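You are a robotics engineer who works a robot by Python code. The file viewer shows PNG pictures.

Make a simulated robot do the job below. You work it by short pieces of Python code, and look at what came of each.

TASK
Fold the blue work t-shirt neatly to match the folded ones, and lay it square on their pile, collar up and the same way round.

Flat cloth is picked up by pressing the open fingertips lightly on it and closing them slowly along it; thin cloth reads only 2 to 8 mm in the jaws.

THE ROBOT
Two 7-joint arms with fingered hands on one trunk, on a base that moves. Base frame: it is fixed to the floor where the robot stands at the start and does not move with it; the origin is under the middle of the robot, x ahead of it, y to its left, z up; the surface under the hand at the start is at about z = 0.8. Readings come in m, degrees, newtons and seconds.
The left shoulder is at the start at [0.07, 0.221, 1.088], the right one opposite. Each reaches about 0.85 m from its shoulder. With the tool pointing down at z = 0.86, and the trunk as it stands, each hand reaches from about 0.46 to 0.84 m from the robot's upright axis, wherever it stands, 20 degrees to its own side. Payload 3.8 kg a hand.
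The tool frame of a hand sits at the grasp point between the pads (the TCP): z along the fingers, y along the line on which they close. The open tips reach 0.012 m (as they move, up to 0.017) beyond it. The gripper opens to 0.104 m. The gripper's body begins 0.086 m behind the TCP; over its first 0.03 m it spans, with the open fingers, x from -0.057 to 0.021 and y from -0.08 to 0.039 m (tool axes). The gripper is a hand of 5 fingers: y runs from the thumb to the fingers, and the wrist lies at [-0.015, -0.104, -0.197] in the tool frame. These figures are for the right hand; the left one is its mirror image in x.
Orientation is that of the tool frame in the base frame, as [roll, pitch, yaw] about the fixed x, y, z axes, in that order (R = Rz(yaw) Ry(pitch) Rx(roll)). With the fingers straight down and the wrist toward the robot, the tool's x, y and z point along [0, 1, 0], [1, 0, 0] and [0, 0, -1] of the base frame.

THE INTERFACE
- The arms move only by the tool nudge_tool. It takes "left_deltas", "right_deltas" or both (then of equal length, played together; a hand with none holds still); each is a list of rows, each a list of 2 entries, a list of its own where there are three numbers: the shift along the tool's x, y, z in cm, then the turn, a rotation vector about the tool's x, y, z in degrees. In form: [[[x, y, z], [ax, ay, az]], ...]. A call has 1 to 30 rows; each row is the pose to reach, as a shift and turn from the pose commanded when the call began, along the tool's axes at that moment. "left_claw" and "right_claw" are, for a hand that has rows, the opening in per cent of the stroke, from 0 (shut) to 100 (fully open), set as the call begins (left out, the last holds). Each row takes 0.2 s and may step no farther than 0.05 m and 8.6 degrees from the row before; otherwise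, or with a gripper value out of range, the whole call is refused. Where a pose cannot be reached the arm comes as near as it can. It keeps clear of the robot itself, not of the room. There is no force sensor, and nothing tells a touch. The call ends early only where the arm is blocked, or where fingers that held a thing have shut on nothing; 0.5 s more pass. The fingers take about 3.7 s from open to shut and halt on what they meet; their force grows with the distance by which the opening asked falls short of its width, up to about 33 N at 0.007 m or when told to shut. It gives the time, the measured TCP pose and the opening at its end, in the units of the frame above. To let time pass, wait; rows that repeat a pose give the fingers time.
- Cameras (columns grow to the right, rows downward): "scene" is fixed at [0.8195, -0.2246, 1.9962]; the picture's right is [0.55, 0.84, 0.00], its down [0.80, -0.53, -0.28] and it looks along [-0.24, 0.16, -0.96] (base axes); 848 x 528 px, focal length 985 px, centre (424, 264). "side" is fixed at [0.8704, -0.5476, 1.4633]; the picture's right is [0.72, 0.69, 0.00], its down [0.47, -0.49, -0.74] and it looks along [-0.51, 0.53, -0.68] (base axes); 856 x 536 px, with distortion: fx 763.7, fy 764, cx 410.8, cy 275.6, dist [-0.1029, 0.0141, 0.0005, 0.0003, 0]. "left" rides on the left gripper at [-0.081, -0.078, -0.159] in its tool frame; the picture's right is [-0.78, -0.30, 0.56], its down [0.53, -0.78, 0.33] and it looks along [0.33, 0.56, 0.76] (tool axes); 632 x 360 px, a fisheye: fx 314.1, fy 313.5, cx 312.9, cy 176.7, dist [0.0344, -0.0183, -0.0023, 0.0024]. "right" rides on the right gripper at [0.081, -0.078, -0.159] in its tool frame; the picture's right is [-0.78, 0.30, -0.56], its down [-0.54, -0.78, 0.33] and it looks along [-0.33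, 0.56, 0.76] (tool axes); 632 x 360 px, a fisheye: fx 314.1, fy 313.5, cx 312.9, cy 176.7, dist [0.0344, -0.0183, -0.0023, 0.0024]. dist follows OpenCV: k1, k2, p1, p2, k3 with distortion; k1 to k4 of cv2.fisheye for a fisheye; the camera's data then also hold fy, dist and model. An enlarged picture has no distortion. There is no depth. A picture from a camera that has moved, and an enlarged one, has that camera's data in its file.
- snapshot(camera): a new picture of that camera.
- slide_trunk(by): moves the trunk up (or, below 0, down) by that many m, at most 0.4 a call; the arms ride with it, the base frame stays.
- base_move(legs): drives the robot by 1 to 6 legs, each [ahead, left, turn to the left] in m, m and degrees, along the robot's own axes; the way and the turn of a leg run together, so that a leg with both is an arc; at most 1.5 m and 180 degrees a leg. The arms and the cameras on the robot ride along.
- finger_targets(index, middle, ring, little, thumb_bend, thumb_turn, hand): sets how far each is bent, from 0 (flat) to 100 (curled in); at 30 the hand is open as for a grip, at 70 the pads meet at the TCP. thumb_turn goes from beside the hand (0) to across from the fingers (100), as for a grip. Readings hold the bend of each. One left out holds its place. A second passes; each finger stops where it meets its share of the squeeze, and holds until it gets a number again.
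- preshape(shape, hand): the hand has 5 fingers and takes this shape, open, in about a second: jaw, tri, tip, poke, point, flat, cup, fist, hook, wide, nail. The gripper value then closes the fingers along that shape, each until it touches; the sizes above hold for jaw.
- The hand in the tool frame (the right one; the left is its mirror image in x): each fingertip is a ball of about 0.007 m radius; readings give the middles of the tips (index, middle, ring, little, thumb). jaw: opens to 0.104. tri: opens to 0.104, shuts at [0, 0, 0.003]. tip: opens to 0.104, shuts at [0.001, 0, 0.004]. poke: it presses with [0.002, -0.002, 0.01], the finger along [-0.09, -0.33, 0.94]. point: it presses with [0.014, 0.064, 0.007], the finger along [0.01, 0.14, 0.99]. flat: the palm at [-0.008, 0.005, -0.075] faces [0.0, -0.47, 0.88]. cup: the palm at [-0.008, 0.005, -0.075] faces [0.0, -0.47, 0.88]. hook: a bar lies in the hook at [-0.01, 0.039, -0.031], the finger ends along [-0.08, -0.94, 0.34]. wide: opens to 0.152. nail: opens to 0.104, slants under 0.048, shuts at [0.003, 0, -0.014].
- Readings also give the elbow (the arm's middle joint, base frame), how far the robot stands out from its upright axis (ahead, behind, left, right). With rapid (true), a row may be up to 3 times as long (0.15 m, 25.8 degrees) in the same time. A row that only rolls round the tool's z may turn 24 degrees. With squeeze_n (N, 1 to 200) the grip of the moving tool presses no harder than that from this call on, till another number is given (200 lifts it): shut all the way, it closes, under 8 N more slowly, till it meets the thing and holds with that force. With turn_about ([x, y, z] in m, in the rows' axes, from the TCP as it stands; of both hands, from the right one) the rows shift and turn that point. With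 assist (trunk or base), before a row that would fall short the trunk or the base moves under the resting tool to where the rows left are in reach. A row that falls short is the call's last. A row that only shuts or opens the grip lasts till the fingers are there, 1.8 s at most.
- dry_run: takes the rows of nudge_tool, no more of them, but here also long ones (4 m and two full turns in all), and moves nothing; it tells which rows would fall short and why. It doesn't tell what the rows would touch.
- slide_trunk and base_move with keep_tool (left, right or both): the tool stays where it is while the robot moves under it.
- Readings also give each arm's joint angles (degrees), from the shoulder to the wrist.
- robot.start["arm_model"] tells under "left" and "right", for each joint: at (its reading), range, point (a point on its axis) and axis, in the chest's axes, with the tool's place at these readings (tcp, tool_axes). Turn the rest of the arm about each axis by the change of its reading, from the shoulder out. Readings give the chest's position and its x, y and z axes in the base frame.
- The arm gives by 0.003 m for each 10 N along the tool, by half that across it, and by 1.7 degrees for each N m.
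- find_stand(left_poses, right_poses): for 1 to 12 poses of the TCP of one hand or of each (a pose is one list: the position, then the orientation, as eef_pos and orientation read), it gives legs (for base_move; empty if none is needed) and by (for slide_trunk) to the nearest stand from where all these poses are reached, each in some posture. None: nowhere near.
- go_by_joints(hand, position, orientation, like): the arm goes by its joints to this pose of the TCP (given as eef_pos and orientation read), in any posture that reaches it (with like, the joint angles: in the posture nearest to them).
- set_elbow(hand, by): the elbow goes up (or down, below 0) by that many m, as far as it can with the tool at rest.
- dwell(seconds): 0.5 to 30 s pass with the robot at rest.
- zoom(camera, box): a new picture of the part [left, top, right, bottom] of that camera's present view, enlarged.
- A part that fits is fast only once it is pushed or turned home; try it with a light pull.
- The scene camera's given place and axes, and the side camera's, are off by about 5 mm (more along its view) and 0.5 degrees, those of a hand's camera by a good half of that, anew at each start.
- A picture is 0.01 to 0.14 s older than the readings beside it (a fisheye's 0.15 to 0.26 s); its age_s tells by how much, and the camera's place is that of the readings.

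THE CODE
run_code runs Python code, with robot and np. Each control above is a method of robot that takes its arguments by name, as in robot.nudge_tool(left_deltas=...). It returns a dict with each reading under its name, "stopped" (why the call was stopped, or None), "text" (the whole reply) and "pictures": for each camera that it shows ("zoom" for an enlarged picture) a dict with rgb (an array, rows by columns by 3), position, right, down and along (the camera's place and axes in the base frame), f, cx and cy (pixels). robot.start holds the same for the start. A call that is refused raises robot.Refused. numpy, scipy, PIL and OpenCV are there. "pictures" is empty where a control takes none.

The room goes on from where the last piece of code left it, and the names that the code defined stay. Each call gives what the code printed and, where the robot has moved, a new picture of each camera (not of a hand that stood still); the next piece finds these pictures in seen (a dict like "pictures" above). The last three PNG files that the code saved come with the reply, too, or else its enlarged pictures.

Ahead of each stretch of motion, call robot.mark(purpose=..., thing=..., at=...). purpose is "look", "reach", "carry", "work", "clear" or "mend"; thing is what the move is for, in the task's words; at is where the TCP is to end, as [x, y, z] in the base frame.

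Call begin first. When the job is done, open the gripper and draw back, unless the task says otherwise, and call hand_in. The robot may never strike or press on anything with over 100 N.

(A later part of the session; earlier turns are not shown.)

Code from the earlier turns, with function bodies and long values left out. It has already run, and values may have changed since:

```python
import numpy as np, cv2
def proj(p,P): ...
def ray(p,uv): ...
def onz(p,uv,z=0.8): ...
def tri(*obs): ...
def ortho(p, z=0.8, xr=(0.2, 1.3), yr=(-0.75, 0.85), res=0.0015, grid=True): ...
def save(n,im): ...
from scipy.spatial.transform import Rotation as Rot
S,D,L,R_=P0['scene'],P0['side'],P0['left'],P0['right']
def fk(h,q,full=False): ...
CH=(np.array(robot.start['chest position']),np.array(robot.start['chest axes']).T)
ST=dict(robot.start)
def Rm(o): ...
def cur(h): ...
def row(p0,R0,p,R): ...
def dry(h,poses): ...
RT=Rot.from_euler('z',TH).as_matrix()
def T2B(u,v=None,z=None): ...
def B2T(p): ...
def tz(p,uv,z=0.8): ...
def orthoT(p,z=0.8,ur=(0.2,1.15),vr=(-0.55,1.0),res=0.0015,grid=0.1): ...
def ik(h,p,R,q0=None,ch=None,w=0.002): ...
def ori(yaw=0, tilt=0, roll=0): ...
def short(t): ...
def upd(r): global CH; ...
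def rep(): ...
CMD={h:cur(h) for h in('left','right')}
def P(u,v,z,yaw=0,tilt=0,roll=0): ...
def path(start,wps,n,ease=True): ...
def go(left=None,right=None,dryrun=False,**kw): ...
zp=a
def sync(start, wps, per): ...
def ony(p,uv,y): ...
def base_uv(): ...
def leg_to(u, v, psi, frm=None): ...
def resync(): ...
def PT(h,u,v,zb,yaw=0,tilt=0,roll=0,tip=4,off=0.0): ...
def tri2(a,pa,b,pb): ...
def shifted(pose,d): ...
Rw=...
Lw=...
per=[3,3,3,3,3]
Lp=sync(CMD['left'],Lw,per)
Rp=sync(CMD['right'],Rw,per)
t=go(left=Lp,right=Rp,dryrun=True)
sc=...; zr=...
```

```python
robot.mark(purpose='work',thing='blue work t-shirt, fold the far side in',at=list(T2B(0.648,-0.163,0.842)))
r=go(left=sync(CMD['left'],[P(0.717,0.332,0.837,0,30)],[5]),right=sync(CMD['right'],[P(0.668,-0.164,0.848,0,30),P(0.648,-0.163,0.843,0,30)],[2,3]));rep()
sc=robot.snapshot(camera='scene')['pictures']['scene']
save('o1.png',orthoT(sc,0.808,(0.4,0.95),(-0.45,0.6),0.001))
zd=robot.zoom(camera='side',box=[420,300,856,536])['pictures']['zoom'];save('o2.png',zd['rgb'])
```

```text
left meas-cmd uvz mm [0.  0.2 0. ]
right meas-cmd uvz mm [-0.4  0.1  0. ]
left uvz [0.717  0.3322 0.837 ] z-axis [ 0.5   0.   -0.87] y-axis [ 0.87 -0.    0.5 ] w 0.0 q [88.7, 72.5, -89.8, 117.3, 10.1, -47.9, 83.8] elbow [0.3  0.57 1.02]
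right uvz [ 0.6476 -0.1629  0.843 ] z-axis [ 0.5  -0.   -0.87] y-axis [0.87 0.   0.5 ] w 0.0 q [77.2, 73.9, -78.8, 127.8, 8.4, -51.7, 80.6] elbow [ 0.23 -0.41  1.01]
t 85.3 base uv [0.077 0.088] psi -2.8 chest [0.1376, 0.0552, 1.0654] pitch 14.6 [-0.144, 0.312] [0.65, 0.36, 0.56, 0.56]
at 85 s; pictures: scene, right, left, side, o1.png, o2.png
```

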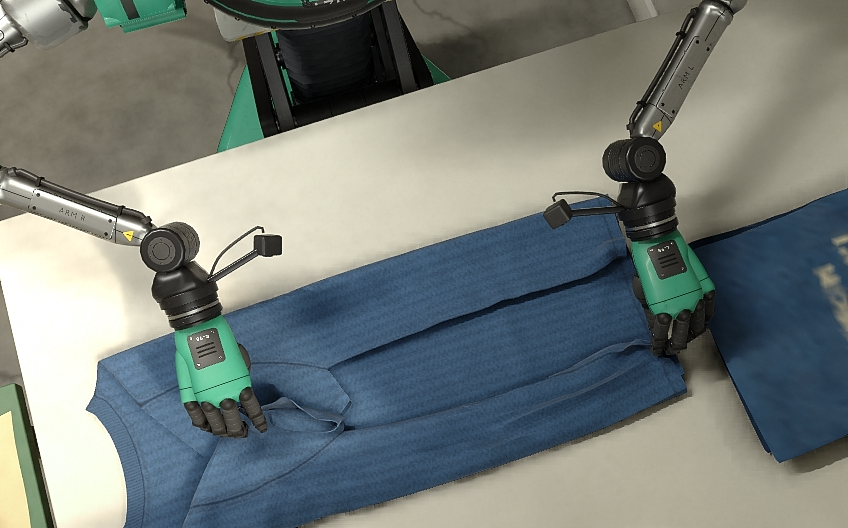

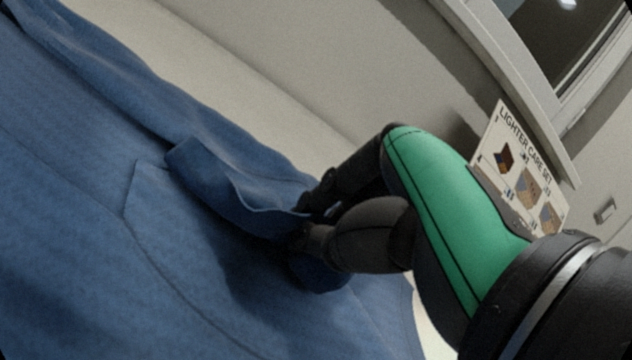

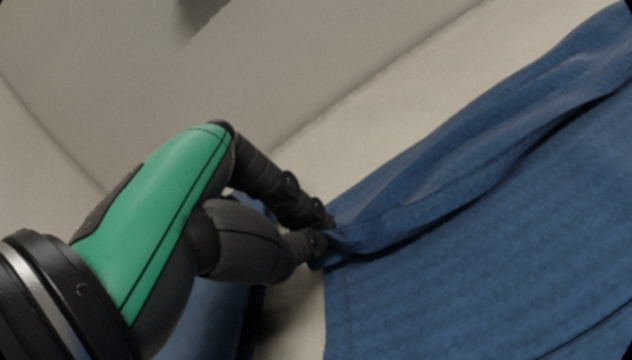

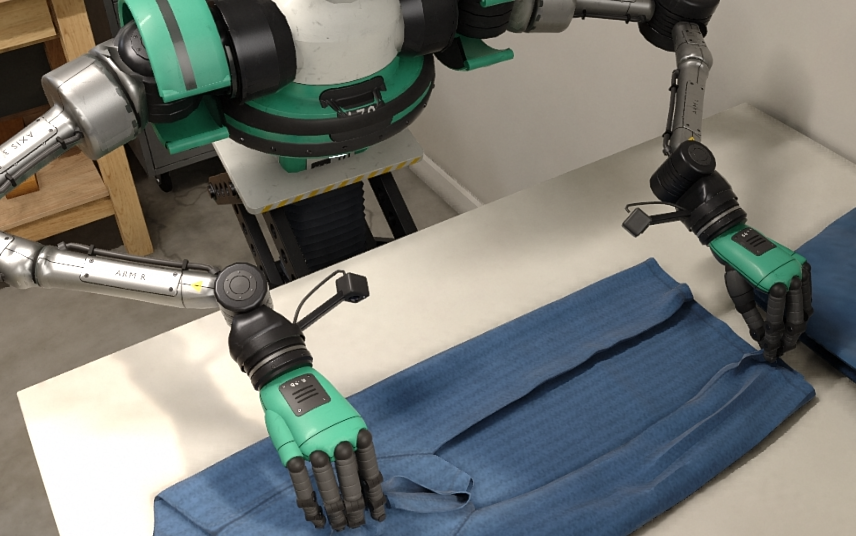

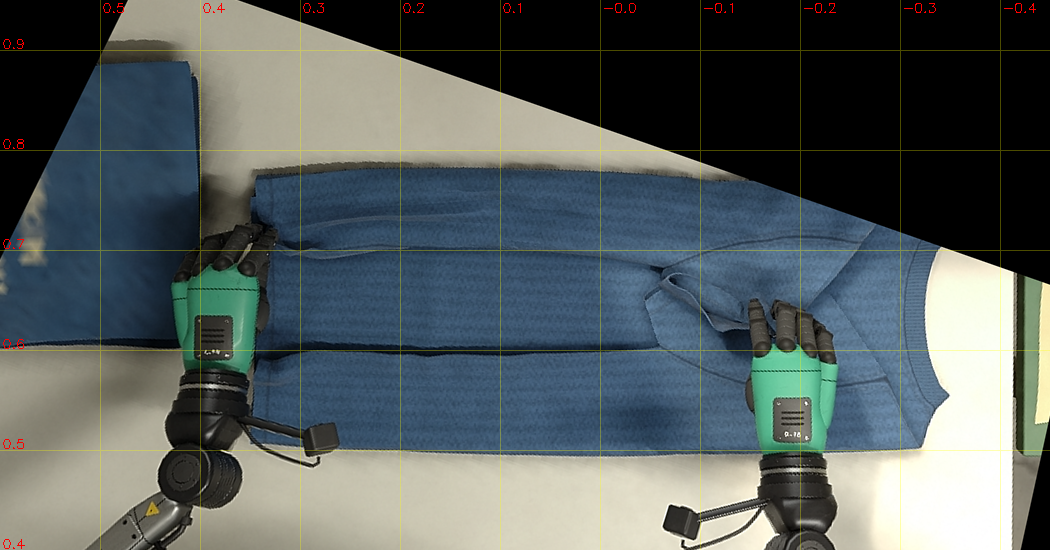

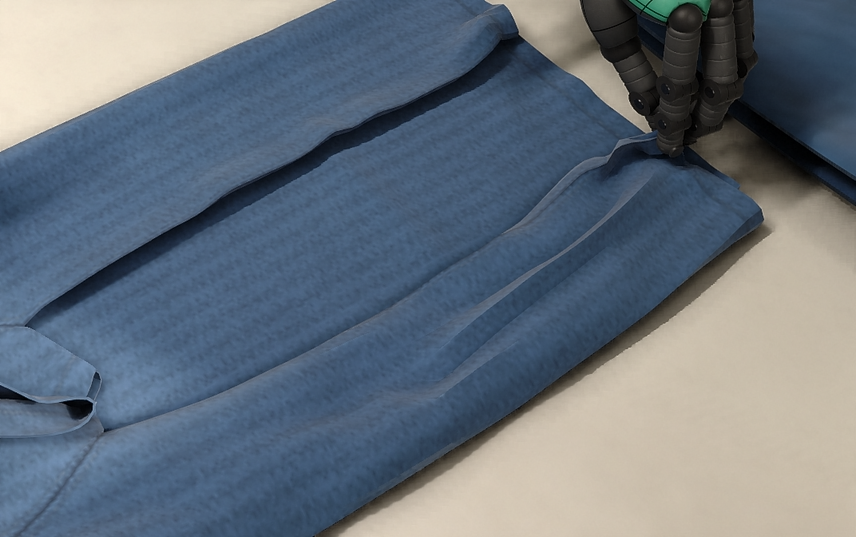

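```python
robot.mark(purpose='clear',thing='blue work t-shirt, far side',at=list(T2B(0.640,-0.163,0.842)))
r=go(left=sync(CMD['left'],[P(0.714,0.332,0.837,0,26),P(0.706,0.332,0.836,0,14)],[3,4]),right=sync(CMD['right'],[P(0.645,-0.163,0.843,0,26),P(0.638,-0.163,0.841,0,14)],[3,4]),left_claw=42,right_claw=42);rep()
zl=robot.zoom(camera='left',box=[230,90,500,330])['pictures']['zoom']
zr=robot.zoom(camera='right',box=[150,110,400,340])['pictures']['zoom']
zd=robot.zoom(camera='side',box=[600,290,856,460])['pictures']['zoom']
```

```text
left meas-cmd uvz mm [ 0.3 -0.1 -0.4]
right meas-cmd uvz mm [-0.1  0.2  0. ]
left uvz [0.7063 0.3319 0.8356] z-axis [ 0.24 -0.   -0.97] y-axis [0.97 0.   0.24] w 0.0434 q [97.7, 69.6, -91.3, 112.7, 40.5, -53.0, 63.9] elbow [0.31 0.56 1.04]
right uvz [ 0.6379 -0.1628  0.841 ] z-axis [ 0.24  0.   -0.97] y-axis [ 0.97 -0.    0.24] w 0.0444 q [84.4, 70.7, -76.9, 123.5, 37.5, -58.3, 62.7] elbow [ 0.25 -0.41  1.02]
t 87.3 base uv [0.077 0.088] psi -2.8 chest [0.1375, 0.0551, 1.0658] pitch 14.5 [-0.144, 0.312] [0.67, 0.36, 0.55, 0.56]
at 87 s; pictures: scene, right, left, side, 187_zoom.png, 188_zoom.png, 189_zoom.png
```

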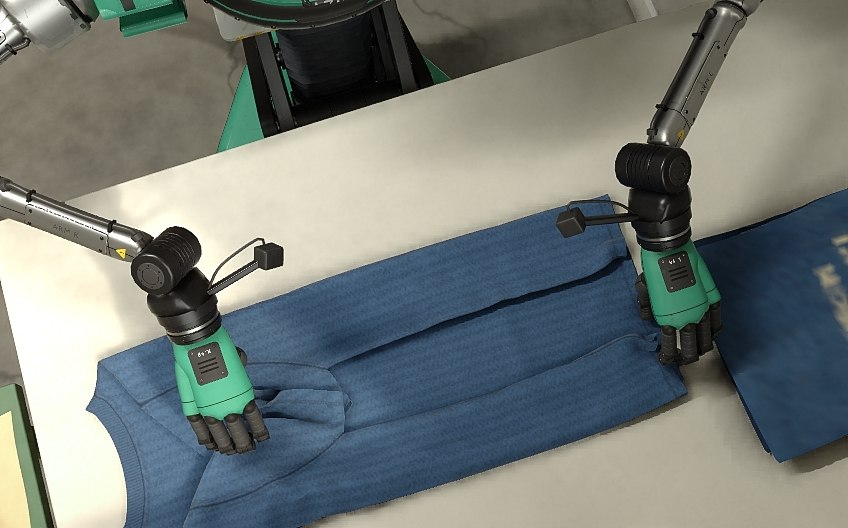

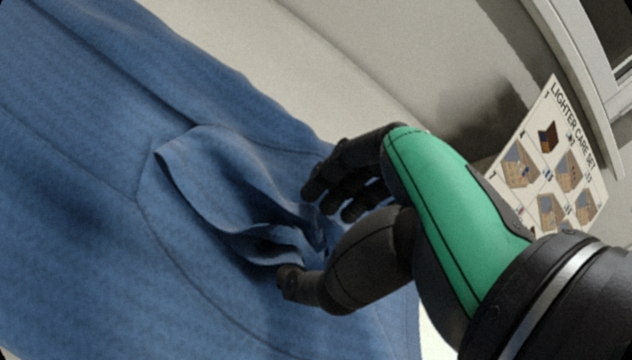

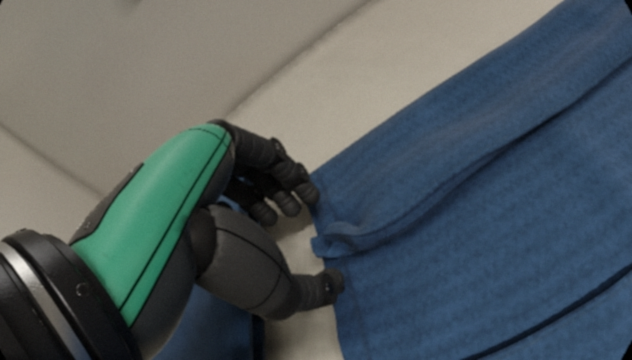

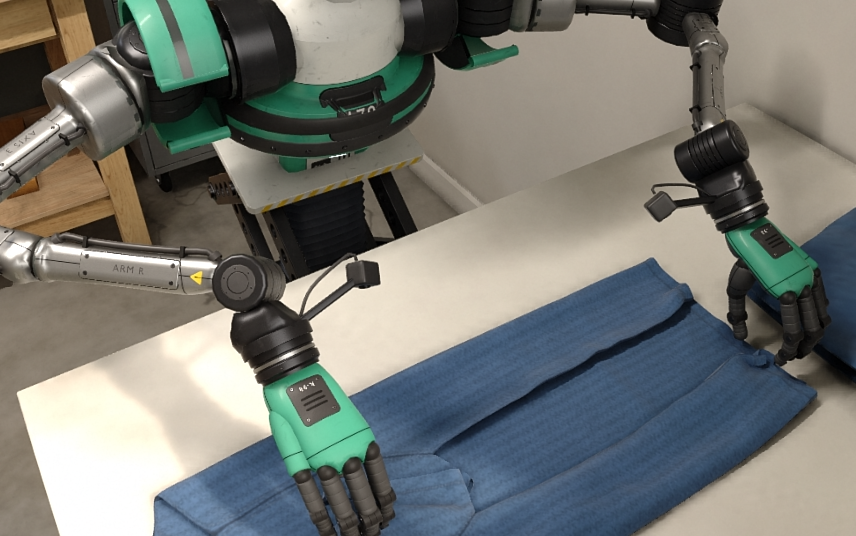

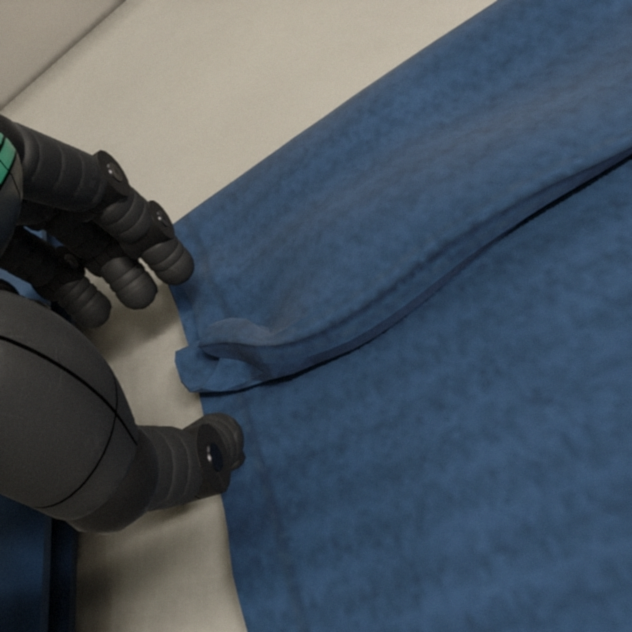

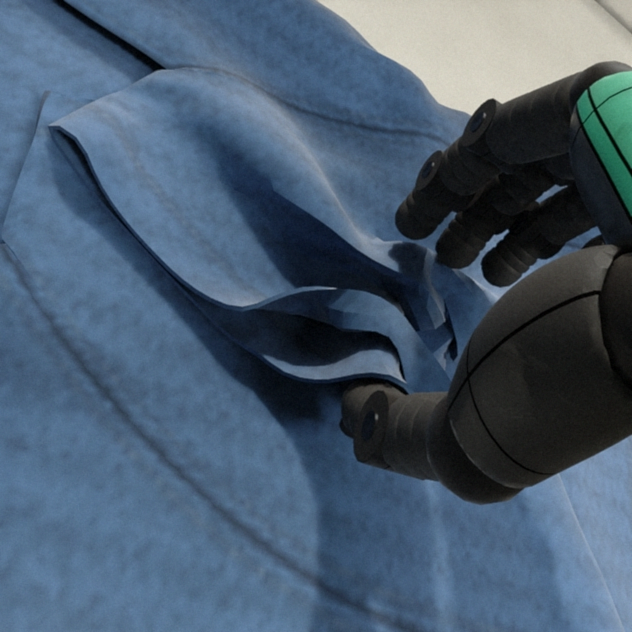

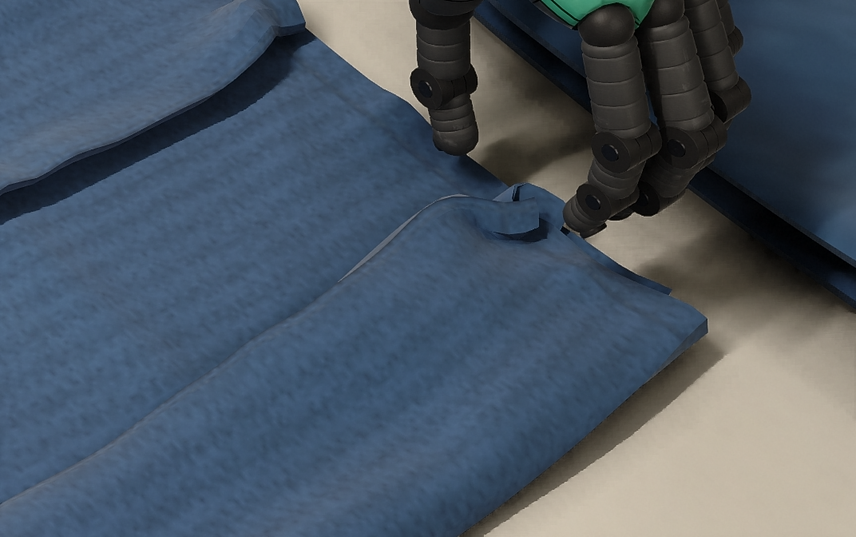

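```python
robot.mark(purpose='clear',thing='blue work t-shirt, far side',at=list(T2B(0.56,-0.15,0.90)))
Lp=sync(CMD['left'],[P(0.704,0.332,0.860,0,12),P(0.715,0.334,0.890,-8,6),P(0.730,0.335,0.905,-15,0)],[4,3,3])
Rp=sync(CMD['right'],[P(0.590,-0.163,0.836,0,8),P(0.555,-0.163,0.838,0,6),P(0.550,-0.150,0.905,8,0)],[4,3,3])
t=go(left=Lp,right=Rp,dryrun=True);print(t)
if 'every row' in t:
    r=go(left=Lp,right=Rp);rep()
    zr=robot.zoom(camera='right',box=[150,110,400,340])['pictures']['zoom'];save('o2.png',zr['rgb'])
    zd=robot.zoom(camera='side',box=[140,370,520,536])['pictures']['zoom'];save('o3.png',zd['rgb'])
    sc=robot.snapshot(camera='scene')['pictures']['scene']
    save('o1.png',orthoT(sc,0.808,(0.4,0.95),(-0.45,0.6),0.001))
```

```text
every row is in reach
left meas-cmd uvz mm [ 0.2 -0.4 -0.6]
right meas-cmd uvz mm [-0.2  0.3 -0.1]
left uvz [0.7302 0.3346 0.9044] z-axis [-0.01  0.   -1.  ] y-axis [ 0.97 -0.26 -0.01] w 0.0434 q [108.9, 60.8, -88.2, 92.6, 78.9, -61.1, 22.8] elbow [0.35 0.54 1.07]
right uvz [ 0.5498 -0.1497  0.9049] z-axis [-0.01  0.   -1.  ] y-axis [ 0.99  0.14 -0.01] w 0.0444 q [94.3, 76.6, -70.1, 131.9, 69.1, -72.5, 46.1] elbow [ 0.23 -0.42  1.05]
t 89.8 base uv [0.077 0.088] psi -2.8 chest [0.1373, 0.0551, 1.0662] pitch 14.5 [-0.144, 0.312] [0.71, 0.36, 0.53, 0.57]
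at 90 s; pictures: scene, right, left, side, o2.png, o3.png, o1.png
```

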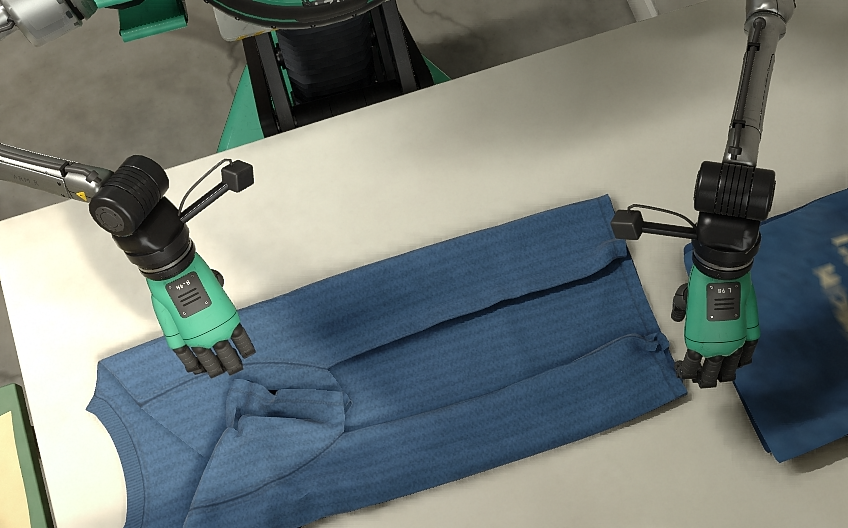

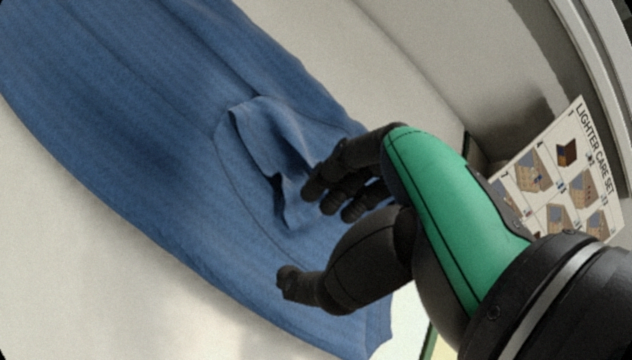

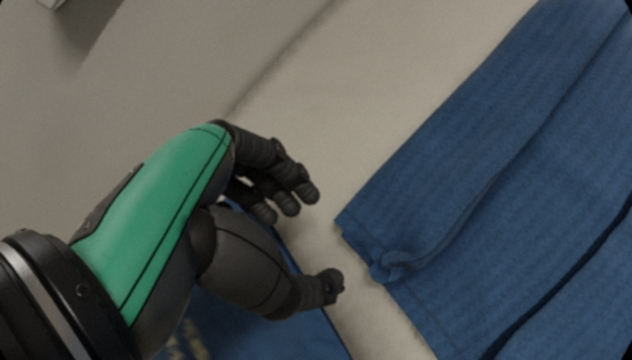

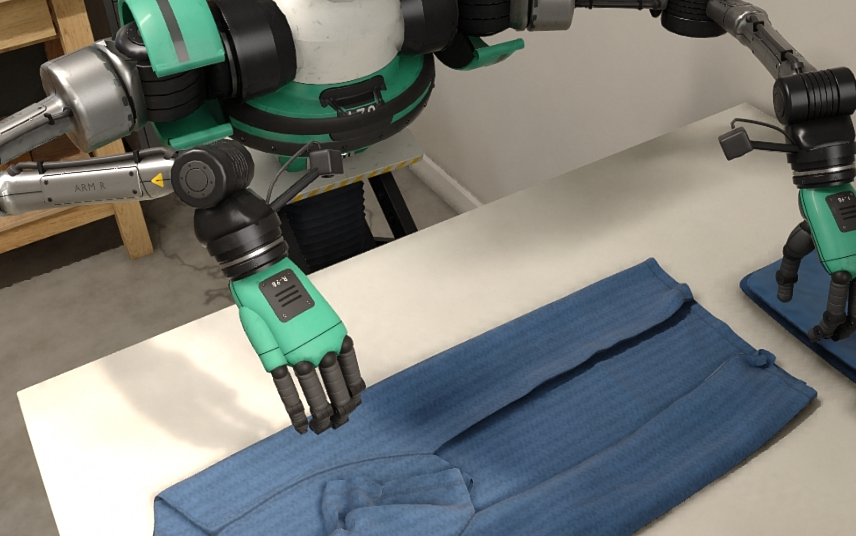

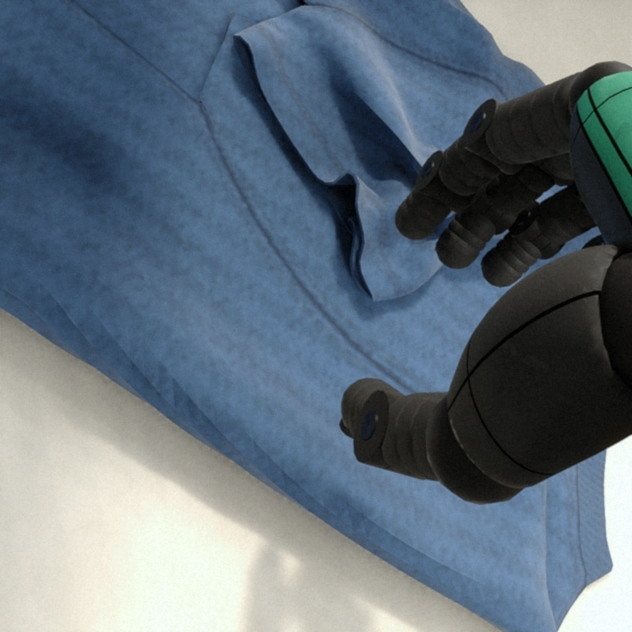

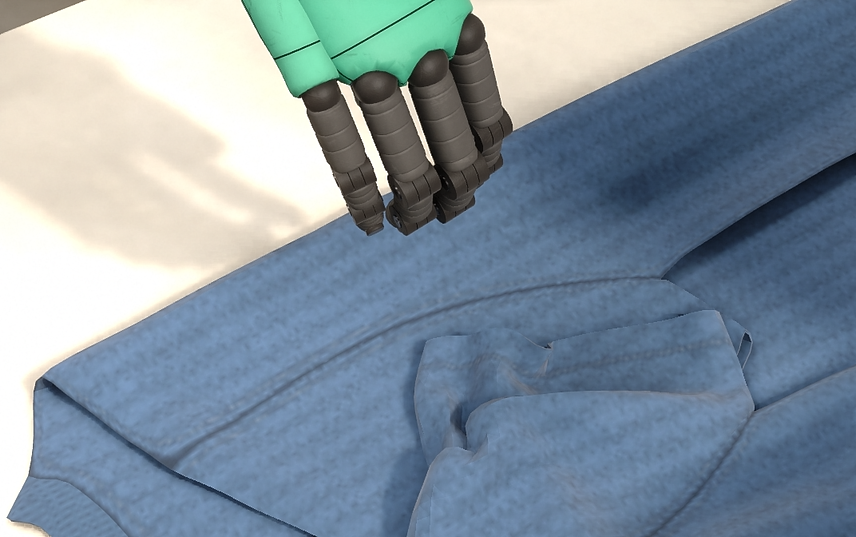

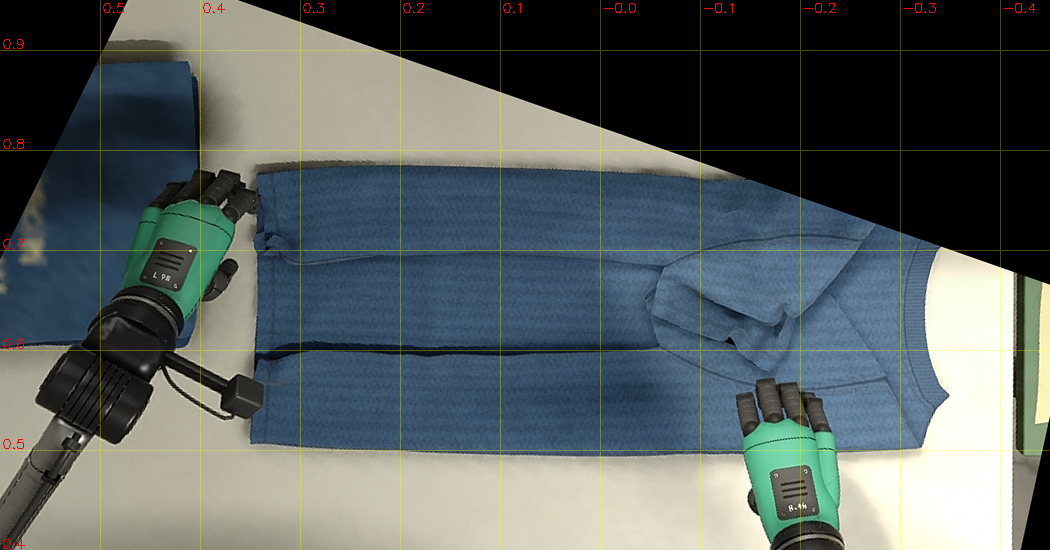

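```python
zs=robot.zoom(camera='scene',box=[180,340,380,470])['pictures']['zoom'];save('o1.png',zs['rgb'])
zw=robot.zoom(camera='left',box=[0,0,360,360])['pictures']['zoom'];save('o2.png',zw['rgb'])
zw2=robot.zoom(camera='right',box=[330,0,632,360])['pictures']['zoom'];save('o3.png',zw2['rgb'])
```

```text
at 90 s; pictures: o1.png, o2.png, o3.png
```

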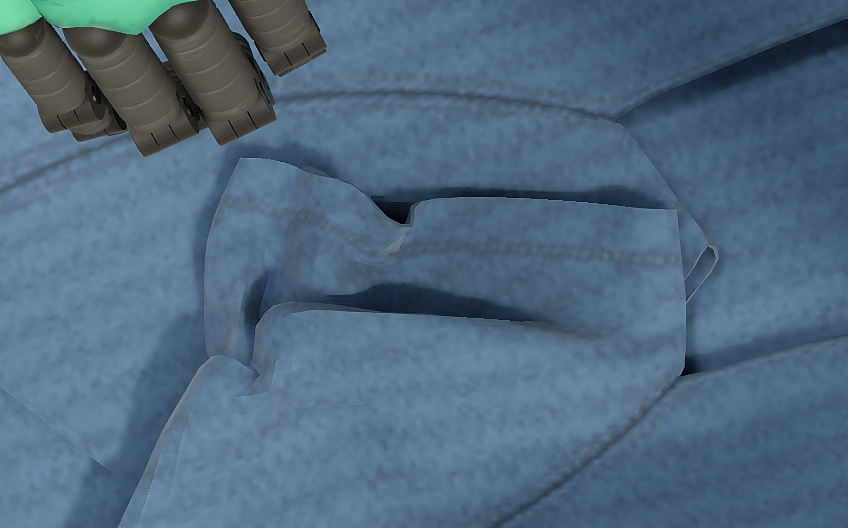

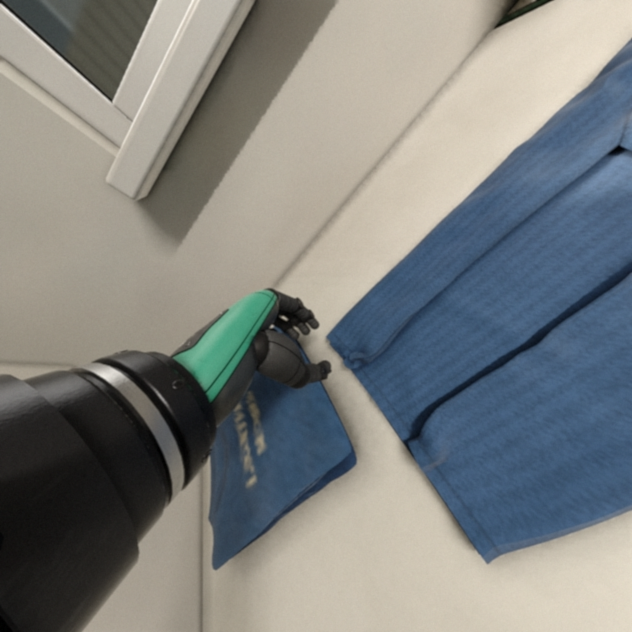

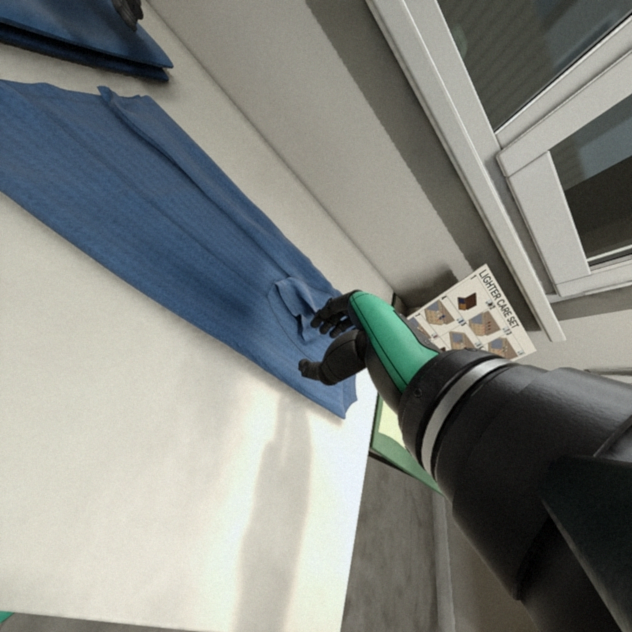

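```python
print('sleeve tip',tri2(zs,(240,158),zd,(427,338)),'pleat top',tri2(zs,(285,303),zd,(487,399)),'pleat2',tri2(zs,(215,355),zd,(445,449)),'cuff lo',tri2(zs,(677,210),zd,(718,310)),'armpit near',tri2(zs,(622,122),zd,(663,278)))
def onu(p,uv,u):
    o,d=ray(p,uv);o=B2T(o);d=B2T(d);return (o+d*(u-o[0])/d[0]).round(3)
def onv(p,uv,v):
    o,d=ray(p,uv);o=B2T(o);d=B2T(d);return (o+d*(v-o[1])/d[1]).round(3)
print('sill at wall (u=1.06): ',onu(zw,(120,148),1.06),onu(zw,(107,180),1.06))
for u in (0.98,1.0,1.02): print(u,'sill front corner',onu(zw,(136,199),u),onu(zw,(147,192),u))
print('wall foot far',tz(zw,(400,140)),tz(zw,(300,262)),'left',tz(zw,(203,600)),tz(zw,(207,470)))
print('corner line',onu(zw,(100,366),1.06),onu(zw,(20,362),1.06))
for z in(0.82,0.83,0.84): print(z,'pile NL',tz(zw,(214,568),z),'NR',tz(zw,(354,455),z),'collar pt',tz(zw,(210,518),z))
print('hem corners',tz(zw,(327,338),0.808),tz(zw,(488,562),0.808))
# pile corners from the earlier left zoom and the fixed cameras
print('pile FR top',B2T(tri((zp,(493,146)),(S,(779,462)))[0]).round(3))
print('pile NL',B2T(tri((zw,(214,568)),(L,(210,284)))[0]).round(3))
```

```text
sleeve tip (array([ 0.583, -0.168,  0.814]), 0.0019) pleat top (array([ 0.633, -0.165,  0.832]), 0.0025) pleat2 (array([ 0.639, -0.189,  0.824]), 0.0027) cuff lo (array([ 0.641, -0.049,  0.814]), 0.0016) armpit near (array([ 0.608, -0.057,  0.804]), 0.0015)
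sill at wall (u=1.06):  [1.06  0.332 1.139] [1.06  0.384 1.138]
0.98 sill front corner [0.98  0.364 1.099] [0.98  0.347 1.094]
1.0 sill front corner [1.    0.369 1.101] [1.    0.352 1.096]
1.02 sill front corner [1.02  0.374 1.103] [1.02  0.356 1.097]
wall foot far [ 1.045 -0.128  0.8  ] [1.039 0.273 0.8  ] left [0.581 0.841 0.8  ] [0.761 0.817 0.8  ]
corner line [1.06  0.811 1.041] [1.06  0.809 1.139]
0.82 pile NL [0.609 0.761 0.82 ] NR [0.616 0.413 0.82 ] collar pt [0.671 0.769 0.82 ]
0.83 pile NL [0.61  0.741 0.83 ] NR [0.617 0.407 0.83 ] collar pt [0.67  0.749 0.83 ]
0.84 pile NL [0.611 0.721 0.84 ] NR [0.618 0.402 0.84 ] collar pt [0.668 0.729 0.84 ]
hem corners [0.781 0.347 0.808] [0.507 0.353 0.808]
pile FR top [0.887 0.409 0.829]
pile NL [0.606 0.598 0.89 ]
at 90 s; pictures: none, as the robot has not moved
```

```python
_h=np.array([-0.03,0,0.14]);_cx=np.polyfit(_h,[0.0434,0.0309,-0.0135],2);_cz=np.polyfit(_h,[1.0648,1.0966,1.241],2);_cp=np.polyfit(_h,[14.6,12.1,3.2],2)
def chest(u,v,psi,h):
    Rb=RT@Rot.from_euler('z',psi,degrees=True).as_matrix()
    return (T2B(u,v,0)+Rb@np.array([np.polyval(_cx,h),0,np.polyval(_cz,h)]),Rb@Rot.from_euler('y',np.polyval(_cp,h),degrees=True).as_matrix())
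print(chest(0.077,0.088,-2.8,-0.03)[0],CH[0])
def segd(a,b,c,d):
    s=np.linspace(0,1,12)[:,None];A=a+(b-a)*s;B=c+(d-c)*s
    return np.linalg.norm(A[:,None]-B[None],axis=2).min()
def caps(h,q,ch):
    T,A,pts=fk(h,q,True);c,C=ch;W=lambda x:B2T(c+C@x);m=1 if h=='right' else -1
    t=lambda x,y,z:W(T+A@np.array([m*x,y,z]))
    return {'upper':(W(pts[1]),W(pts[3]),0.06),'fore':(W(pts[3]),W(pts[5]),0.035),'wrist':(W(pts[5]),t(-0.015,-0.06,-0.13),0.045),
            'palm':(t(-0.017,-0.05,-0.12),t(-0.017,0.02,-0.055),0.042),'fing':(t(-0.017,0.02,-0.05),t(-0.012,0.005,-0.015),0.03),'cam':(t(0.02,-0.08,-0.165),t(0.081,-0.078,-0.159),0.022)}
def gap(cl,cr):
    return min((segd(a[0],a[1],b[0],b[1])-a[2]-b[2],ka,kb) for ka,a in cl.items() for kb,b in cr.items())
def check(stand,L,R,qL=None,qR=None,verbose=True,name=''):
    ch=chest(*stand)
    a=ik('left',*L,q0=qL if qL is not None else ST['left_joint angles'],ch=ch);b=ik('right',*R,q0=qR if qR is not None else ST['right_joint angles'],ch=ch)
    cl,cr=caps('left',a[0],ch),caps('right',b[0],ch);g=gap(cl,cr)
    if verbose: print(name,stand,'L err %.0fmm'%(a[1]*1e3),a[0].round().astype(int),B2T(a[3]).round(2),'| R err %.0fmm'%(b[1]*1e3),b[0].round().astype(int),B2T(b[3]).round(2),'gap %.3f'%g[0],g[1:])
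    return a,b,g
# left = far, right = near
for st in [(0.08,0.30,-15,0.03),(0.08,0.25,-5,0.03),(0.08,0.2,0,0.03),(0.077,0.088,-2.8,-0.03)]:
    for yl,yr in [(-90,90),(-60,60),(0,0),(-20,20)]:
        check(st,P(0.755,0.32,0.815,yl),P(0.53,0.32,0.815,yr),name='pick %d %d'%(yl,yr))
for st in [(0.08,-0.05,-25,0.03),(0.08,-0.1,-15,0.03),(0.08,0.05,-35,0.03)]:
    for yl,yr in [(-90,90),(-60,60),(0,0),(-20,20)]:
        check(st,P(0.755,-0.30,0.84,yl),P(0.53,-0.30,0.84,yr),name='end %d %d'%(yl,yr))
```

```text
[0.13754956 0.05421406 1.0648    ] [0.1373 0.0551 1.0662]
pick -90 90 (0.08, 0.3, -15, 0.03) L err 0mm [ 81  32 -72  48 107 -69 -69] [0.47 0.56 1.05] | R err 0mm [ 75  13 -77  84  88 -65 -41] [ 0.33 -0.03  1.  ] gap 0.108 ('cam', 'palm')
pick -60 60 (0.08, 0.3, -15, 0.03) L err 0mm [ 85  44 -85  71  96 -47 -24] [0.46 0.61 1.06] | R err 0mm [ 80  19 -87  98  68 -52   5] [ 0.32 -0.06  1.03] gap 0.073 ('cam', 'palm')
pick 0 0 (0.08, 0.3, -15, 0.03) L err 0mm [ 91  41 -95  85  48 -63  73] [0.47 0.6  1.08] | R err 0mm [ 80   9 -92 103  33 -84  82] [ 0.34 -0.01  1.02] gap 0.078 ('wrist', 'palm')
pick -20 20 (0.08, 0.3, -15, 0.03) L err 0mm [ 91  45 -95  85  57 -50  49] [0.46 0.62 1.08] | R err 0mm [ 80  14 -90 105  38 -70  62] [ 0.33 -0.04  1.02] gap 0.085 ('cam', 'palm')
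pick -90 90 (0.08, 0.25, -5, 0.03) L err 0mm [ 87   7 -67  11 104 -78 -88] [0.45 0.45 1.07] | R err 0mm [ 75  19 -79  90  85 -60 -31] [ 0.37 -0.07  1.01] gap 0.107 ('cam', 'palm')
pick -60 60 (0.08, 0.25, -5, 0.03) L err 0mm [ 84  31 -80  58  98 -52 -36] [0.42 0.57 1.05] | R err 0mm [ 81  23 -88 103  61 -53  18] [ 0.38 -0.09  1.03] gap 0.073 ('cam', 'palm')
pick 0 0 (0.08, 0.25, -5, 0.03) L err 0mm [ 91  31 -96  77  51 -59  65] [0.43 0.57 1.08] | R err 0mm [ 80  10 -91 104  33 -89  89] [ 0.39 -0.02  1.02] gap 0.067 ('fore', 'cam')
pick -20 20 (0.08, 0.25, -5, 0.03) L err 0mm [ 91  35 -95  76  63 -47  38] [0.42 0.59 1.08] | R err 0mm [ 79  17 -90 107  35 -76  70] [ 0.38 -0.05  1.02] gap 0.085 ('cam', 'palm')
pick -90 90 (0.08, 0.2, 0, 0.03) L err 3mm [ 89   6 -80  11 116 -76 -92] [0.43 0.42 1.07] | R err 0mm [ 77  18 -80  89  82 -57 -25] [ 0.4  -0.08  1.01] gap 0.093 ('cam', 'palm')
pick -60 60 (0.08, 0.2, 0, 0.03) L err 0mm [ 83  25 -77  50 100 -56 -46] [0.41 0.52 1.05] | R err 0mm [ 81  21 -88 101  57 -54  25] [ 0.41 -0.1   1.03] gap 0.073 ('cam', 'palm')
pick 0 0 (0.08, 0.2, 0, 0.03) L err 0mm [ 91  30 -96  74  54 -55  58] [0.4  0.54 1.08] | R err 0mm [ 81   6 -91  99  34 -92  93] [ 0.42 -0.02  1.02] gap 0.052 ('fore', 'cam')
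pick -20 20 (0.08, 0.2, 0, 0.03) L err 0mm [ 91  33 -95  72  69 -45  29] [0.4  0.55 1.08] | R err 0mm [ 80  13 -90 104  35 -78  74] [ 0.41 -0.06  1.02] gap 0.085 ('cam', 'palm')
pick -90 90 (0.077, 0.088, -2.8, -0.03) L err 0mm [ 94  29 -68  31 108 -89 -88] [0.44 0.41 1.02] | R err 0mm [ 88  -6 -78  74  81 -62 -18] [ 0.43 -0.09  0.98] gap 0.082 ('fore', 'palm')
pick -60 60 (0.077, 0.088, -2.8, -0.03) L err 0mm [ 91  47 -75  63 106 -64 -48] [0.39 0.49 1.01] | R err 0mm [ 92  -4 -86  85  61 -61  29] [ 0.43 -0.1   1.  ] gap 0.073 ('cam', 'palm')
pick 0 0 (0.077, 0.088, -2.8, -0.03) L err 0mm [101  54 -92  89  62 -57  47] [0.38 0.51 1.04] | R err 0mm [ 95 -20 -90  77  43 -93  92] [ 0.42 -0.02  1.01] gap 0.021 ('fore', 'cam')
pick -20 20 (0.077, 0.088, -2.8, -0.03) L err 0mm [100  55 -91  85  78 -49  16] [0.37 0.52 1.04] | R err 0mm [ 94 -12 -89  84  44 -82  75] [ 0.43 -0.06  1.  ] gap 0.063 ('fore', 'cam')
end -90 90 (0.08, -0.05, -25, 0.03) L err 3mm [ 91   0 -79  11 111 -60 -64] [ 0.48 -0.02  1.08] | R err 0mm [ 75  26 -65  75 100 -84 -72] [ 0.22 -0.48  1.02] gap 0.099 ('cam', 'palm')
end -60 60 (0.08, -0.05, -25, 0.03) L err 0mm [ 90  15 -86  45  86 -47  -6] [0.51 0.05 1.07] | R err 0mm [ 75  37 -71  92  93 -64 -39] [ 0.18 -0.51  1.02] gap 0.073 ('cam', 'palm')
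end 0 0 (0.08, -0.05, -25, 0.03) L err 0mm [  95    4 -100   45   57  -67   76] [ 0.49 -0.    1.09] | R err 0mm [ 81  41 -84 112  47 -64  52] [ 0.17 -0.53  1.05] gap 0.078 ('wrist', 'palm')
end -20 20 (0.08, -0.05, -25, 0.03) L err 0mm [ 95  12 -97  53  60 -57  58] [0.5  0.03 1.09] | R err 0mm [ 82  44 -83 108  62 -54  23] [ 0.16 -0.53  1.05] gap 0.085 ('cam', 'palm')
end -90 90 (0.08, -0.1, -15, 0.03) L err 6mm [ 92  -6 -90  11 121 -58 -68] [ 0.45 -0.04  1.08] | R err 0mm [ 72  40 -66  90 101 -77 -62] [ 0.25 -0.55  1.02] gap 0.088 ('cam', 'palm')
end -60 60 (0.08, -0.1, -15, 0.03) L err 0mm [ 89   4 -83  36  90 -49 -18] [0.47 0.02 1.07] | R err 0mm [ 75  50 -74 105  90 -57 -27] [ 0.21 -0.58  1.04] gap 0.073 ('cam', 'palm')
end 0 0 (0.08, -0.1, -15, 0.03) L err 0mm [  95   -4 -100   40   59  -64   70] [ 0.46 -0.02  1.09] | R err 0mm [ 80  49 -84 121  42 -70  63] [ 0.22 -0.57  1.05] gap 0.078 ('wrist', 'palm')
end -20 20 (0.08, -0.1, -15, 0.03) L err 0mm [ 94   4 -97  48  62 -54  51] [0.47 0.01 1.09] | R err 0mm [ 80  53 -84 119  54 -57  38] [ 0.21 -0.58  1.06] gap 0.085 ('cam', 'palm')
end -90 90 (0.08, 0.05, -35, 0.03) L err 6mm [ 91   3 -90  11 119 -52 -59] [0.48 0.02 1.08] | R err 0mm [ 81   9 -63  42  97 -95 -94] [ 0.22 -0.34  1.04] gap 0.089 ('cam', 'palm')
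end -60 60 (0.08, 0.05, -35, 0.03) L err 0mm [ 90   9 -84  28  87 -47  -8] [0.5  0.04 1.08] | R err 0mm [ 76  24 -65  67  96 -75 -60] [ 0.16 -0.39  1.02] gap 0.073 ('cam', 'palm')
end 0 0 (0.08, 0.05, -35, 0.03) L err 1mm [  93  -10 -101   11   64  -61   67] [ 0.44 -0.03  1.08] | R err 0mm [ 83  36 -83  96  59 -55  31] [ 0.12 -0.43  1.05] gap 0.071 ('fore', 'cam')
end -20 20 (0.08, 0.05, -35, 0.03) L err 0mm [ 94   5 -98  33  64 -56  55] [0.49 0.03 1.09] | R err 0mm [ 81  36 -79  90  76 -53  -3] [ 0.12 -0.42  1.04] gap 0.085 ('cam', 'palm')
at 90 s; pictures: none, as the robot has not moved
```

```python
print('hem fold')
for st in [(0.09,0.26,-14,-0.03)]:
    for v,z,yl in [(0.32,0.815,-80),(0.27,0.93,-78),(0.18,1.035,-75)]:
        check(st,P(0.751,v,z,yl),P(0.529,v,z,85),name='%.2f'%v)
for st in [(0.09,-0.07,-14,-0.03),(0.09,-0.07,-22,-0.03)]:
    for v,z,yl in [(-0.15,1.035,-72),(-0.24,0.95,-65),(-0.29,0.84,-60)]:
        check(st,P(0.751,v,z,yl),P(0.529,v,z,85,15),name='%.2f'%v)
print('carry')
qL=[90,20,-90,60,90,-90,150];qR=[90,40,-80,70,80,-50,0]
for h in (0.05,0.12):
  for st in [(0.08,-0.08,20,h),(0.08,-0.08,35,h)]:
    for yl,yr in [(80,90),(65,85)]:
        check(st,P(0.53,-0.005,0.82,yl),P(0.75,-0.005,0.82,yr),name='pick %d'%yl)
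        check(st,P(0.53,0.05,1.21,yl,35),P(0.75,0.05,1.21,yr,35),name='top %d'%yl)
  for st in [(0.08,0.25,35,h),(0.08,0.30,45,h)]:
        check(st,P(0.638,0.76,1.19,70,45),P(0.86,0.76,1.19,75,45),name='wall')
        check(st,P(0.638,0.43,0.865,75,25),P(0.86,0.43,0.865,80,25),name='down')
```

```text
hem fold
0.32 (0.09, 0.26, -14, -0.03) L err 0mm [ 91  50 -76  75 107 -64 -48] [0.47 0.6  1.01] | R err 0mm [ 86  12 -78  95  85 -65 -21] [ 0.38 -0.07  0.97] gap 0.091 ('cam', 'palm')
0.27 (0.09, 0.26, -14, -0.03) L err 0mm [103  43 -75  74 106 -72 -35] [0.49 0.57 1.06] | R err 0mm [ 94  17 -67  99  95 -76 -19] [ 0.38 -0.1   1.01] gap 0.088 ('cam', 'palm')
0.18 (0.09, 0.26, -14, -0.03) L err 0mm [114  26 -73  58 103 -79 -26] [0.51 0.49 1.11] | R err 0mm [101  25 -56  97 107 -89 -24] [ 0.36 -0.14  1.06] gap 0.083 ('cam', 'palm')
-0.15 (0.09, -0.07, -14, -0.03) L err 0mm [114  27 -74  60 102 -78 -22] [0.51 0.16 1.11] | R err 0mm [ 91  31 -50 102 111 -79 -28] [ 0.34 -0.49  1.01] gap 0.087 ('cam', 'palm')
-0.24 (0.09, -0.07, -14, -0.03) L err 0mm [109  17 -80  58  94 -65 -10] [0.51 0.11 1.08] | R err 0mm [ 79  45 -48 104 115 -79 -44] [ 0.27 -0.54  0.98] gap 0.080 ('cam', 'palm')
-0.29 (0.09, -0.07, -14, -0.03) L err 0mm [100   9 -85  52  86 -54  -3] [0.51 0.07 1.04] | R err 0mm [ 67  52 -51 101 115 -74 -62] [ 0.23 -0.56  0.95] gap 0.075 ('cam', 'palm')
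-0.15 (0.09, -0.07, -22, -0.03) L err 0mm [115  42 -75  72 102 -78 -18] [0.53 0.18 1.1 ] | R err 0mm [ 93  19 -52  93 110 -81 -32] [ 0.32 -0.48  1.02] gap 0.087 ('cam', 'palm')
-0.24 (0.09, -0.07, -22, -0.03) L err 0mm [109  32 -81  71  93 -65  -4] [0.54 0.13 1.08] | R err 0mm [ 82  32 -51  96 112 -82 -46] [ 0.26 -0.52  0.97] gap 0.080 ('cam', 'palm')
-0.29 (0.09, -0.07, -22, -0.03) L err 0mm [101  25 -87  67  84 -53   5] [0.54 0.09 1.04] | R err 0mm [ 71  38 -54  93 110 -79 -62] [ 0.22 -0.53  0.94] gap 0.075 ('cam', 'palm')
carry
pick 80 (0.08, -0.08, 20, 0.05) L err 0mm [  89   -8 -101   76   62 -109  145] [0.34 0.18 1.09] | R err 0mm [ 75  25 -60  44  94 -68 -63] [ 0.48 -0.27  1.05] gap 0.030 ('cam', 'cam')
top 80 (0.08, -0.08, 20, 0.05) L err 1mm [ 159  -21 -123   72  104 -113  116] [0.23 0.07 1.37] | R err 0mm [ 97  23 -40  43 108 -77 -51] [ 0.5  -0.27  1.16] gap 0.048 ('cam', 'cam')
pick 65 (0.08, -0.08, 20, 0.05) L err 0mm [  87   -3 -101   85   54 -106  134] [0.34 0.2  1.08] | R err 0mm [ 74  27 -62  49  93 -64 -55] [ 0.48 -0.29  1.04] gap 0.054 ('cam', 'cam')
top 65 (0.08, -0.08, 20, 0.05) L err 0mm [ 154   -9 -110   86   87 -113  115] [0.24 0.14 1.37] | R err 0mm [ 94  27 -41  53 106 -71 -44] [ 0.5  -0.29  1.15] gap 0.077 ('cam', 'cam')
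pick 80 (0.08, -0.08, 35, 0.05) L err 4mm [  74  -21  -90   68   37 -110  128] [0.27 0.16 1.04] | R err 0mm [ 65  55 -60  69 102 -61 -54] [ 0.51 -0.32  1.05] gap 0.042 ('cam', 'cam')
top 80 (0.08, -0.08, 35, 0.05) L err 8mm [ 148  -21  -99   71   81 -113  113] [0.21 0.12 1.34] | R err 0mm [ 87  51 -36  67 113 -73 -41] [ 0.54 -0.3   1.13] gap 0.081 ('cam', 'cam')
pick 65 (0.08, -0.08, 35, 0.05) L err 0mm [  83  -21  -99   70   46 -102  122] [0.28 0.17 1.07] | R err 0mm [ 66  57 -62  72 100 -57 -47] [ 0.51 -0.33  1.06] gap 0.054 ('cam', 'cam')
top 65 (0.08, -0.08, 35, 0.05) L err 0mm [ 146  -21  -98   73   74 -113  107] [0.22 0.13 1.34] | R err 0mm [ 86  55 -38  74 111 -68 -36] [ 0.53 -0.31  1.13] gap 0.077 ('cam', 'cam')
wall (0.08, 0.25, 35, 0.05) L err 0mm [ 117    5 -102   56   30  -85   87] [0.23 0.62 1.23] | R err 63mm [104  -3 -94  11   6   6  86] [0.46 0.3  1.17] gap 0.009 ('cam', 'wrist')
down (0.08, 0.25, 35, 0.05) L err 10mm [ 77 -21 -90  55  12 -99 110] [0.27 0.49 1.05] | R err 2mm [ 80  24 -53  11 122 -58 -86] [0.53 0.17 1.08] gap 0.036 ('wrist', 'upper')
wall (0.08, 0.3, 45, 0.05) L err 0mm [ 119  -18 -106   38   37  -79   86] [0.22 0.59 1.23] | R err 15mm [102  11 -30  11  92 -30 -61] [0.51 0.35 1.19] gap 0.030 ('cam', 'cam')
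down (0.08, 0.3, 45, 0.05) L err 24mm [ 71 -21 -90  68   4 -86 109] [0.22 0.56 1.02] | R err 0mm [ 54  52 -28  46 113 -58 -73] [0.54 0.13 1.03] gap 0.108 ('cam', 'fore')
pick 80 (0.08, -0.08, 20, 0.12) L err 0mm [  76  -12 -105   63   55 -101  140] [0.31 0.15 1.12] | R err 3mm [ 72   8 -51  11  89 -62 -84] [ 0.45 -0.2   1.12] gap 0.019 ('cam', 'cam')
top 80 (0.08, -0.08, 20, 0.12) L err 1mm [ 144  -21 -123   74   97 -113  125] [0.25 0.08 1.41] | R err 0mm [ 86  22 -39  41 108 -74 -59] [ 0.48 -0.27  1.2 ] gap 0.047 ('cam', 'cam')
pick 65 (0.08, -0.08, 20, 0.12) L err 0mm [  75   -6 -104   73   47  -98  131] [0.31 0.17 1.12] | R err 1mm [ 72   8 -54  11  92 -61 -79] [ 0.45 -0.2   1.12] gap 0.046 ('wrist', 'upper')
top 65 (0.08, -0.08, 20, 0.12) L err 0mm [ 139  -10 -112   88   81 -113  123] [0.26 0.14 1.41] | R err 0mm [ 83  26 -41  51 107 -68 -52] [ 0.48 -0.29  1.19] gap 0.072 ('cam', 'fore')
pick 80 (0.08, -0.08, 35, 0.12) L err 5mm [ 60 -21 -90  59  26 -99 124] [0.23 0.13 1.07] | R err 0mm [ 57  43 -57  51 100 -59 -65] [ 0.5  -0.28  1.09] gap 0.050 ('cam', 'cam')
top 80 (0.08, -0.08, 35, 0.12) L err 8mm [ 132  -21 -101   75   73 -113  120] [0.23 0.13 1.38] | R err 0mm [ 73  51 -35  67 114 -69 -49] [ 0.51 -0.31  1.17] gap 0.080 ('cam', 'cam')
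pick 65 (0.08, -0.08, 35, 0.12) L err 1mm [ 59 -21 -90  59  21 -97 111] [0.23 0.13 1.07] | R err 0mm [ 57  46 -59  56  99 -55 -58] [ 0.49 -0.29  1.1 ] gap 0.057 ('cam', 'cam')
top 65 (0.08, -0.08, 35, 0.12) L err 1mm [ 131  -21 -100   78   66 -113  114] [0.23 0.13 1.37] | R err 0mm [ 72  55 -37  74 113 -62 -43] [ 0.51 -0.33  1.17] gap 0.079 ('cam', 'cam')
wall (0.08, 0.25, 35, 0.12) L err 0mm [ 106    2 -106   51   26  -81   93] [0.22 0.6  1.27] | R err 80mm [ 92  -3 -74  11   2   4  67] [0.44 0.29 1.22] gap -0.009 ('cam', 'cam')
down (0.08, 0.25, 35, 0.12) L err 13mm [ 64 -21 -90  47   4 -86 112] [0.24 0.47 1.09] | R err 11mm [  75   22 -104   11    1   41   80] [0.5  0.17 1.12] gap 0.044 ('cam', 'fore')
wall (0.08, 0.3, 45, 0.12) L err 0mm [ 105  -21 -108   32   32  -75   91] [0.22 0.57 1.26] | R err 23mm [  97   13 -102   11    4   19   95] [0.49 0.35 1.23] gap 0.023 ('cam', 'fore')
down (0.08, 0.3, 45, 0.12) L err 28mm [ 57 -21 -90  59  -5 -74 110] [0.19 0.53 1.06] | R err 2mm [  72   39 -114   11   15   58   77] [0.53 0.21 1.12] gap 0.077 ('cam', 'upper')
at 90 s; pictures: none, as the robot has not moved
```

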